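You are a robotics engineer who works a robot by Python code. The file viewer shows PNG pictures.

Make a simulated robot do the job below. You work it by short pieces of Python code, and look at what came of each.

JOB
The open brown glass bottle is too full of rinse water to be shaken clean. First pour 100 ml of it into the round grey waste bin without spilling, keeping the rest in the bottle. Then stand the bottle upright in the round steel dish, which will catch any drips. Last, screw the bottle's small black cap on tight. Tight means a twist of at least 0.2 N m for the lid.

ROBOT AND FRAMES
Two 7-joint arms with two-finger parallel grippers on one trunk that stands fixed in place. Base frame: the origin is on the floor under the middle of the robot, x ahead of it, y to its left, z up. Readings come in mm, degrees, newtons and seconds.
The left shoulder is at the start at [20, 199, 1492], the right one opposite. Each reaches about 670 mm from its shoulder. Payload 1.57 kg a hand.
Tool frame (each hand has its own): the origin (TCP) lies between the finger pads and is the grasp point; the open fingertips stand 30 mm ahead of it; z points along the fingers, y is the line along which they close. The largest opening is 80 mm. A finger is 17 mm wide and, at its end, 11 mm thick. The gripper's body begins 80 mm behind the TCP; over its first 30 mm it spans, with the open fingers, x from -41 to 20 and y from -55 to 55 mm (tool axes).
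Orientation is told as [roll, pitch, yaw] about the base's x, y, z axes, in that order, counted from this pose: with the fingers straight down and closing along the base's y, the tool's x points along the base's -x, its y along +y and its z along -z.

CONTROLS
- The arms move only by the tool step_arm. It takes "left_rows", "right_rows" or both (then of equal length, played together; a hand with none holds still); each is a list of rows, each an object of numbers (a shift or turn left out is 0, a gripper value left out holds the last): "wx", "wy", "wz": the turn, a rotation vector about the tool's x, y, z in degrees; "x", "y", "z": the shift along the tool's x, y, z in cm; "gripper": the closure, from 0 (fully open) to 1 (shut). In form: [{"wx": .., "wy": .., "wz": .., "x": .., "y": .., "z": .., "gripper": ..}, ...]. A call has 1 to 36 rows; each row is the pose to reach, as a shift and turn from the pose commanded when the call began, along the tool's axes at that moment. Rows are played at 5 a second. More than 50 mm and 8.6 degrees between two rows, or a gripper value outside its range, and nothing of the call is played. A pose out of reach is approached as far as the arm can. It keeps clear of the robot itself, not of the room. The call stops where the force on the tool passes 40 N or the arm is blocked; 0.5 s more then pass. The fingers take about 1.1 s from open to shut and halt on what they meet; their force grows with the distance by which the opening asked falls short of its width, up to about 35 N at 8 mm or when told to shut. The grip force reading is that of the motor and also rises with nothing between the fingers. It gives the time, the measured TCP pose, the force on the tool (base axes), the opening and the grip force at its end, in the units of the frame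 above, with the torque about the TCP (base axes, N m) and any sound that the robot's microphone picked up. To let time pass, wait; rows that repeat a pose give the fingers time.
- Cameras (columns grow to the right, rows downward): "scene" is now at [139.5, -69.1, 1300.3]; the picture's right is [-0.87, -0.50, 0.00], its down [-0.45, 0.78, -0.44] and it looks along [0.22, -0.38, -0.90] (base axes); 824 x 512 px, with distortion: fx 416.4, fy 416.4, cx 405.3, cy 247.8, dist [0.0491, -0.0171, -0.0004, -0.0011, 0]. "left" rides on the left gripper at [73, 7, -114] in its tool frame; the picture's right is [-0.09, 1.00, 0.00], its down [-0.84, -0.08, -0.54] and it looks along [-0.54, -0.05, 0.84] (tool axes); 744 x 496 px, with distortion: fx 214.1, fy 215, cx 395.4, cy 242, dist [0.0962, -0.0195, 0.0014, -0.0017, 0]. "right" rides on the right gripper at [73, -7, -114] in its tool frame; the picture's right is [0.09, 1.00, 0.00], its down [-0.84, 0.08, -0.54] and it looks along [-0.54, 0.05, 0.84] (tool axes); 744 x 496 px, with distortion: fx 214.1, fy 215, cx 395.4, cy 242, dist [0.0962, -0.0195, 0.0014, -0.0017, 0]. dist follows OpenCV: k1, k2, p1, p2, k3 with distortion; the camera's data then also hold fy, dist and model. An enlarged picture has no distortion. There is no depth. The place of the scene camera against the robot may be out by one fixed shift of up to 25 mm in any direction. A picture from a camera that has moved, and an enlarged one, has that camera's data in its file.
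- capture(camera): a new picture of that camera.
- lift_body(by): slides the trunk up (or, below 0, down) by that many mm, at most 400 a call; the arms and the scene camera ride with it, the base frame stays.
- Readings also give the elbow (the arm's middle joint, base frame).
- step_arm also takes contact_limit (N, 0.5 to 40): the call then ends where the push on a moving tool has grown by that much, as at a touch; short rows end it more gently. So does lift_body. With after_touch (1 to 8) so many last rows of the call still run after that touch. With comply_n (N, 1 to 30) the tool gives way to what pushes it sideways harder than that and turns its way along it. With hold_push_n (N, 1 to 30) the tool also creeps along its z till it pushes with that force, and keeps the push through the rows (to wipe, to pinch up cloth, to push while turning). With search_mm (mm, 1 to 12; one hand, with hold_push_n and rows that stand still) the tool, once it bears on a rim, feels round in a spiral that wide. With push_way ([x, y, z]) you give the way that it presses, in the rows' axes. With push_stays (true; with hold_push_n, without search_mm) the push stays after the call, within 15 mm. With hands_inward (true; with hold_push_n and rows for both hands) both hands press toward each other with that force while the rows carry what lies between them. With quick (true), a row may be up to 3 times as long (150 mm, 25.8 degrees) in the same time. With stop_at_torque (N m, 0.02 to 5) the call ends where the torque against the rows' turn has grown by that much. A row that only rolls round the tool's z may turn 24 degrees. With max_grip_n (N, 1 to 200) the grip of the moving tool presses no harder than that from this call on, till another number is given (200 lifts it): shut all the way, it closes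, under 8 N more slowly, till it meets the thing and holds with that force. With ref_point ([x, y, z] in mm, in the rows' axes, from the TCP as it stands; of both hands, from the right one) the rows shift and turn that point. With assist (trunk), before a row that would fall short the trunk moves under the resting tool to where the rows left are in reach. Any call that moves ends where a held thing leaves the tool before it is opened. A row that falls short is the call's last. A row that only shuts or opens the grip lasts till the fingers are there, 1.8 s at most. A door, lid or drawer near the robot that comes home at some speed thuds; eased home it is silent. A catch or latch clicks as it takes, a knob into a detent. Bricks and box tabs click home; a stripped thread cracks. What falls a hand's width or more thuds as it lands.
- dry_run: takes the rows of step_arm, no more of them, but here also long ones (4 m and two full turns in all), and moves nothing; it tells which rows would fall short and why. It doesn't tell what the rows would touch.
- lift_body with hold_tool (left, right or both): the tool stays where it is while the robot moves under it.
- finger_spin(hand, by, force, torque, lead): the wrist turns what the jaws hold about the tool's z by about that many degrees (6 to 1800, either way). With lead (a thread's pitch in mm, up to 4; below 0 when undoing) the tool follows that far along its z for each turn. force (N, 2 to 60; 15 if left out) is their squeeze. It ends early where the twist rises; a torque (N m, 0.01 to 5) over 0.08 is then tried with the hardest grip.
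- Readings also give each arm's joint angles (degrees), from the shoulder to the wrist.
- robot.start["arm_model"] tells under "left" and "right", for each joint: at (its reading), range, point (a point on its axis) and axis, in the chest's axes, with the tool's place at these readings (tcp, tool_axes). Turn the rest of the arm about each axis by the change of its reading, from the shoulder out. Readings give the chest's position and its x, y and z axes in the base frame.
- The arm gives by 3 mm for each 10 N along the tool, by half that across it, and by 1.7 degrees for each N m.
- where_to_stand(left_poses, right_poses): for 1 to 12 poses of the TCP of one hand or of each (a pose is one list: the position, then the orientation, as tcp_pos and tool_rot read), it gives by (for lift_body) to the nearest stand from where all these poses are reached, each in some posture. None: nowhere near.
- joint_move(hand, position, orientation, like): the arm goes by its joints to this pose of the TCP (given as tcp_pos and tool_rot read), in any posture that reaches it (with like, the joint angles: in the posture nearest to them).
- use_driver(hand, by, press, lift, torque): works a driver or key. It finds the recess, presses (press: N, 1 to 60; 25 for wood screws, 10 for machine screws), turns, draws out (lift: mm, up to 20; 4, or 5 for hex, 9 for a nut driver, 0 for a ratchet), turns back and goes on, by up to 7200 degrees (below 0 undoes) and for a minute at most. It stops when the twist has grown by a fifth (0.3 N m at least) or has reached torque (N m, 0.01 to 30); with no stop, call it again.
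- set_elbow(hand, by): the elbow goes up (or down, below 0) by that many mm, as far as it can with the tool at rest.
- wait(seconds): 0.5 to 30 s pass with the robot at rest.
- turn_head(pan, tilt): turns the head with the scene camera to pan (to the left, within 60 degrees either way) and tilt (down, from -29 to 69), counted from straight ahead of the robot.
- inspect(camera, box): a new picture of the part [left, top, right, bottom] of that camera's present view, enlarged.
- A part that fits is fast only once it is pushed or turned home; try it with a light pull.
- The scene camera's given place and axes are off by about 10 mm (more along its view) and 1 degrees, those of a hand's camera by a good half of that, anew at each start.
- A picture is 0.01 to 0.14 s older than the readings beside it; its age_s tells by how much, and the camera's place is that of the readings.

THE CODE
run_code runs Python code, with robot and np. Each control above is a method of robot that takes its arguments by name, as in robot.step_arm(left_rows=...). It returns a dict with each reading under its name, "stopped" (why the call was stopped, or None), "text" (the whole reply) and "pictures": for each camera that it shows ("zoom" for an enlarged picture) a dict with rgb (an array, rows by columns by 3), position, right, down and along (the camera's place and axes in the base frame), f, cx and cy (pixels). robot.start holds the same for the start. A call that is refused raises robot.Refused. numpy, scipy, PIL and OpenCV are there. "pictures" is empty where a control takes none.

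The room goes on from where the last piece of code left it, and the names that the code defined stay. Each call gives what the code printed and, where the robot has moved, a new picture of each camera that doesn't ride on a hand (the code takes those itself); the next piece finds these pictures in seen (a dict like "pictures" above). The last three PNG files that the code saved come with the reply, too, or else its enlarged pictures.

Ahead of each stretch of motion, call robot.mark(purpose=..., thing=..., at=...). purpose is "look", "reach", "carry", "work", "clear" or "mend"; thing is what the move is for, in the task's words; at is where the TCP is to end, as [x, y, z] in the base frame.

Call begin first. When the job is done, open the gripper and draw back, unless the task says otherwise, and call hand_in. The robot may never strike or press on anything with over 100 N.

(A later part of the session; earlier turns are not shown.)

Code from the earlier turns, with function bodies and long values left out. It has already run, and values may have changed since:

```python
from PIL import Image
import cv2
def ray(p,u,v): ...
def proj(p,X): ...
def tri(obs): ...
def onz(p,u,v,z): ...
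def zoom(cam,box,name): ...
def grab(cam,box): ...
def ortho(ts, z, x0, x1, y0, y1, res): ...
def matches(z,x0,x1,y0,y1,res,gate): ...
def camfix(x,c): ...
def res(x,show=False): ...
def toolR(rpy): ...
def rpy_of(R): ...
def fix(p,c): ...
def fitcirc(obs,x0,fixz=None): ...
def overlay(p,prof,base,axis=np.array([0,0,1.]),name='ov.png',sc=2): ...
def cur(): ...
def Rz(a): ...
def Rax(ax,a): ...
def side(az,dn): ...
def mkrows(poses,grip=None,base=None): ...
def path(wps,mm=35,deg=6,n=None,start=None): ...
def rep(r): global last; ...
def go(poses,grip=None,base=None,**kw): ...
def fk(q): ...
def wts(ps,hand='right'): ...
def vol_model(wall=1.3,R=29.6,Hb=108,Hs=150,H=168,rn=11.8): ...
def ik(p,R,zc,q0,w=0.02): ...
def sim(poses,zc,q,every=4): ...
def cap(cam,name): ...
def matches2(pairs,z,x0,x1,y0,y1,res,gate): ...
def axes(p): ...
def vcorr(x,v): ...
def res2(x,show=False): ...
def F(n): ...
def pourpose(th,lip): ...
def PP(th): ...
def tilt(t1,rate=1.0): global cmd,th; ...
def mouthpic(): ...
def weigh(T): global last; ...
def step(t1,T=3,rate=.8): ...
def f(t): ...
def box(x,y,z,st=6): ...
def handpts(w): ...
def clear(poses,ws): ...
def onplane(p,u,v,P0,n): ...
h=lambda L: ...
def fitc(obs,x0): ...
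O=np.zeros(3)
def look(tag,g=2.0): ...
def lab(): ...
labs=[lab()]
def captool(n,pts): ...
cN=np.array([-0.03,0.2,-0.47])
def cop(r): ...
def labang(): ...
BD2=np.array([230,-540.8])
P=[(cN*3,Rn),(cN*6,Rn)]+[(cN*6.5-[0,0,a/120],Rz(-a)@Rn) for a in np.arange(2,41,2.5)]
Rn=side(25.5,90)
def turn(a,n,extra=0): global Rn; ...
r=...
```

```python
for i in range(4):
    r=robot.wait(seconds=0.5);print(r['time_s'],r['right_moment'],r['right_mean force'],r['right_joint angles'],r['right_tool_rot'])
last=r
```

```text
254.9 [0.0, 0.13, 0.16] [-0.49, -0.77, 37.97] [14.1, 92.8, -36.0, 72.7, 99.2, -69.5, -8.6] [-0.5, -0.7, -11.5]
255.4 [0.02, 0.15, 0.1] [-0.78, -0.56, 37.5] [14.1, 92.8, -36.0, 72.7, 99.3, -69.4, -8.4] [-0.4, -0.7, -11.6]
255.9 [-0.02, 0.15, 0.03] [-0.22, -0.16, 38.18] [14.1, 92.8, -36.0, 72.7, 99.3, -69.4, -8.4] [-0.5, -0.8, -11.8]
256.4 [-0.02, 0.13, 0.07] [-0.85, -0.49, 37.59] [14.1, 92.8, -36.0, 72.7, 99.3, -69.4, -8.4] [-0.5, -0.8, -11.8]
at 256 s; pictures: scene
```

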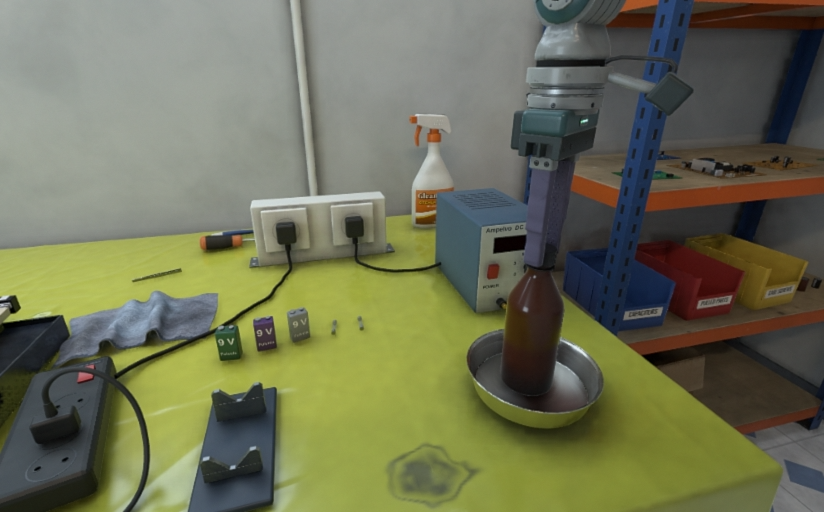

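```python
A=np.r_[np.arange(1,17)*3.0,54,64,78,90]
P=[(cN*0.9*min(1,a/40),Rz(-a)@Rn) for a in A]
r=go(P,base=(O,Rn),stop_at_torque=0.3);cop(r)
Rn=side(last['right_tool_rot'][2],90)
zoom('right',[350,130,450,230],'zr29');look('30')
```

```text
257.4 stop stopped in row 3 (right hand): the force on the tool passed its limit at 40 N (the readings are from after the stop); the commanded pose is now the measured one | p [231.0, -537.6, 923.5] [-0.3, -0.6, -16.1] F [-1.3, 1.1, 4.5] mean None M [0.03, -0.04, -0.01] w 28.1 35.1 
  q [14.5, 92.8, -35.6, 72.5, 99.1, -70.2, -4.1] elb [42.2, -434.7, 1202.8] chest [0.0, -1.7, 1199.6]
  >> right joints allow a turn about the tool's z of: [170.0, -160.0]
  >> stops so far: 1, the hardest at 40 N
  >> stopped in row 3 (right hand): the force on the tool passed its limit at 40 N (the readings are from after the stop); the commanded pose is now the measured one
   CoP 36.2 -22.5 N 7.9
zr29 (500, 744, 3) 1100.8 348.2 561.3
zr30 (500, 744, 3) 1684.6 351.4 390.3
zs30 (511, 824, 3) 4743.1 -1206.2 235.9
at 257 s; hardest force stop 40 N; pictures: scene, zr29.png, zr30.png, zs30.png
```

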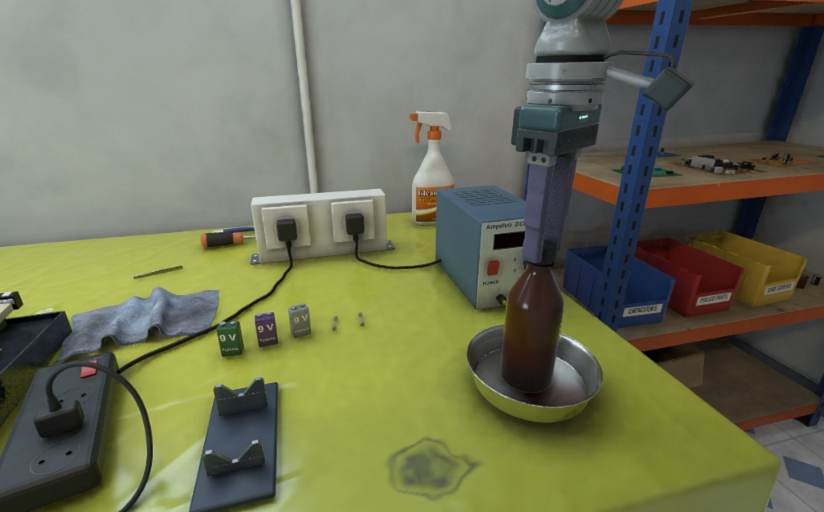

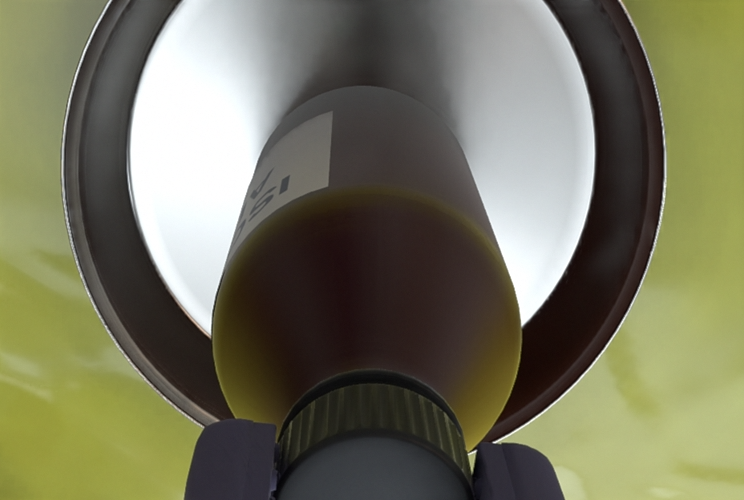

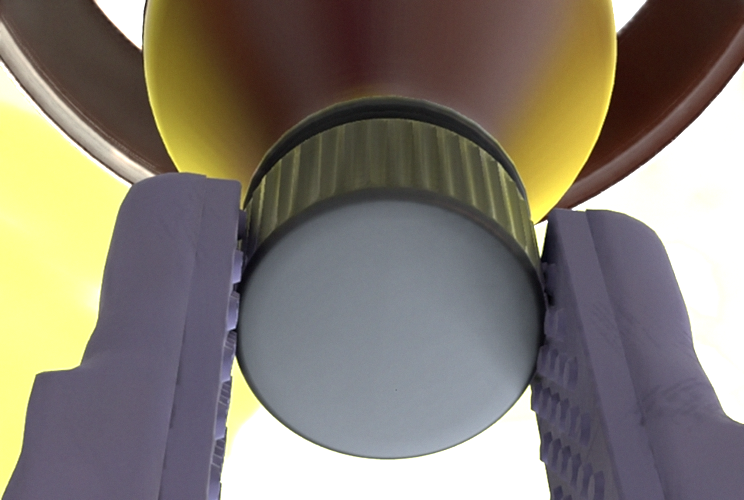

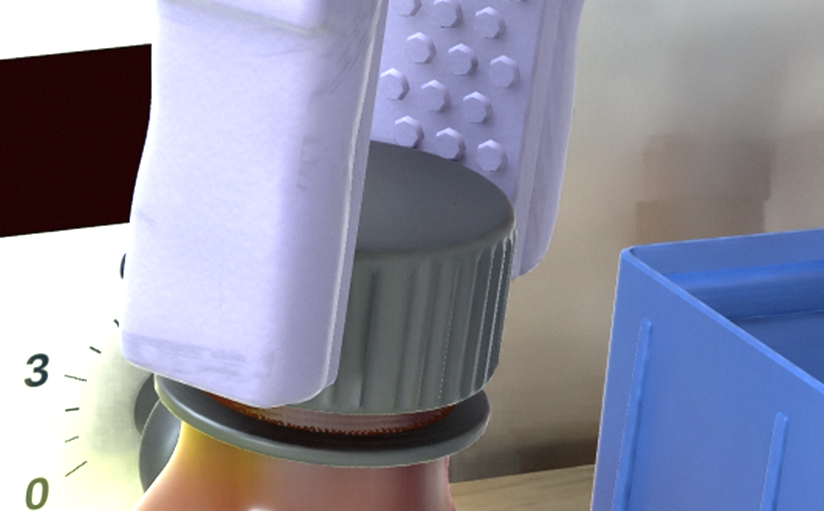

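```python
p_,R_=cur()
robot.mark(purpose='clear',thing='small black cap',at=[225,-440,1010])
r=go([(p_+[0,-1.5,.3],R_),(p_+[0,-2.7,.8],R_),(p_+[0,-2.7,1],R_),(p_+[0,-2.7,1],R_)],[1,.62,.5,.4])
if r['right_grip_width']>38:
    go(path([([231,-540,975],side(-16,90)),([225,-440,1010],side(-16,90))],mm=22),0)
zoom('scene',[462,225,612,425],'zs31');zoom('scene',[522,232,568,275],'zs32');cap('right','r31')
```

```text
259.1 stop None | p [230.7, -538.5, 922.0] [-0.2, -0.6, -16.1] F [0.4, -0.1, 0.1] mean None M [0.0, 0.01, -0.01] w 48.2 0.0 
  q [14.6, 92.2, -35.3, 71.4, 98.8, -70.6, -4.9] elb [43.2, -440.7, 1197.6] chest [0.7, 0.4, 1199.8]
  >> right joints allow a turn about the tool's z of: [170.0, -160.0]
  >> stops so far: 1, the hardest at 40 N
262.1 stop None | p [225.5, -441.2, 1009.1] [-0.2, -0.1, -15.6] F [0.8, 0.1, 0.0] mean None M [-0.01, 0.0, -0.03] w 80.2 0.0 
  q [40.2, 105.3, -46.3, 106.4, 99.6, -81.9, 20.9] elb [3.7, -435.1, 1246.4] chest [0.7, 0.4, 1200.1]
  >> right joints allow a turn about the tool's z of: [30.0, -190.0]
  >> stops so far: 1, the hardest at 40 N
zs31 (511, 824, 3) 1071.8 76.0 58.5
zs32 (511, 824, 3) 4959.6 -1244.5 187.4
at 262 s; pictures: scene, zs31.png, zs32.png, r31.png
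```

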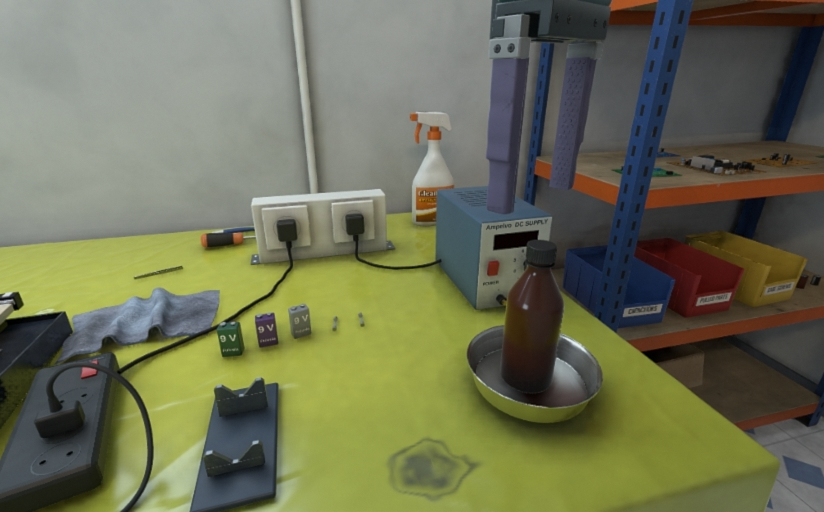

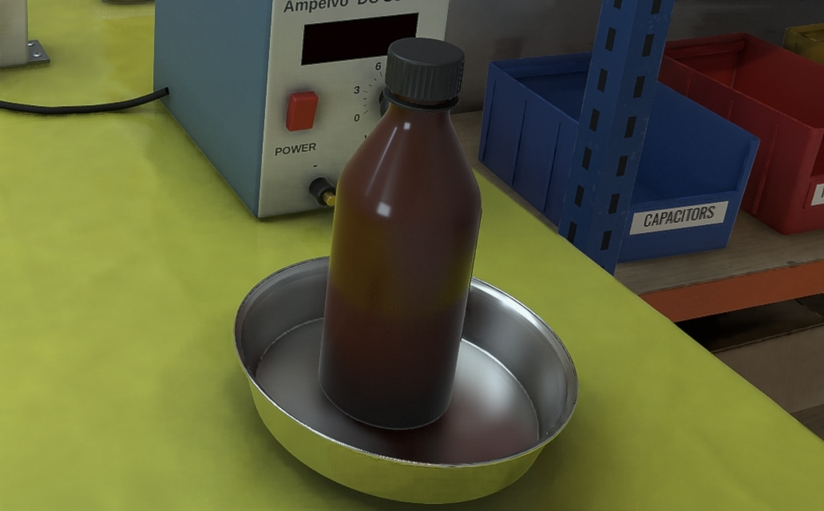

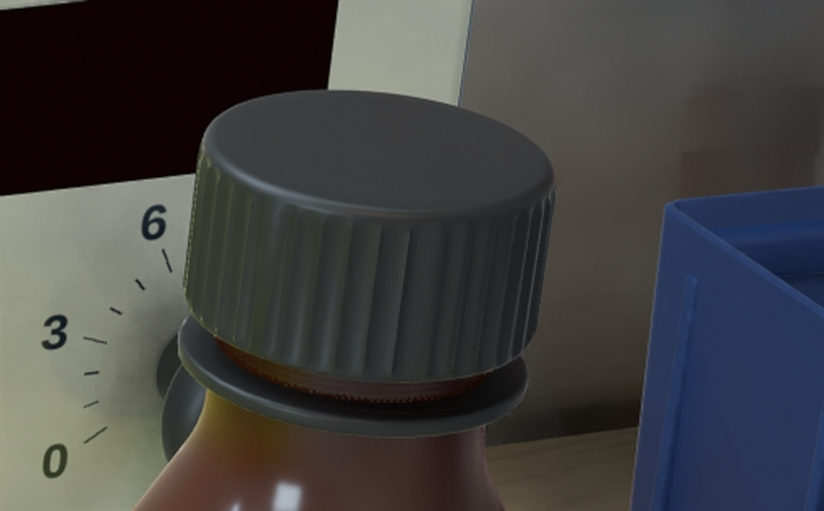

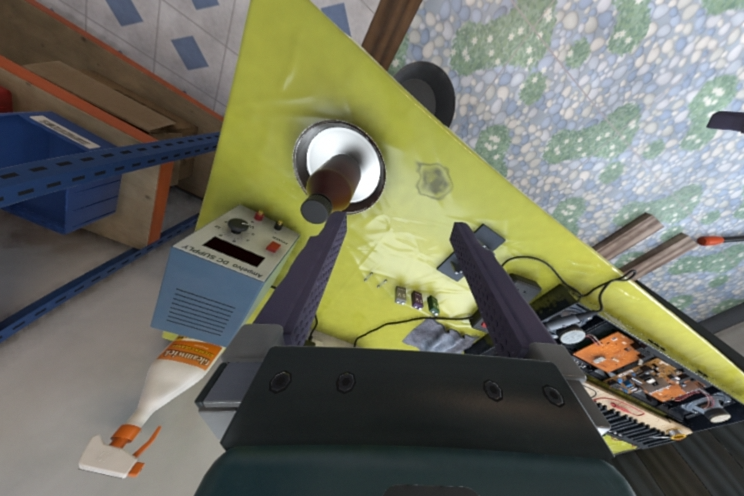

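Request:
hand_in()

```text
Handed in.
```

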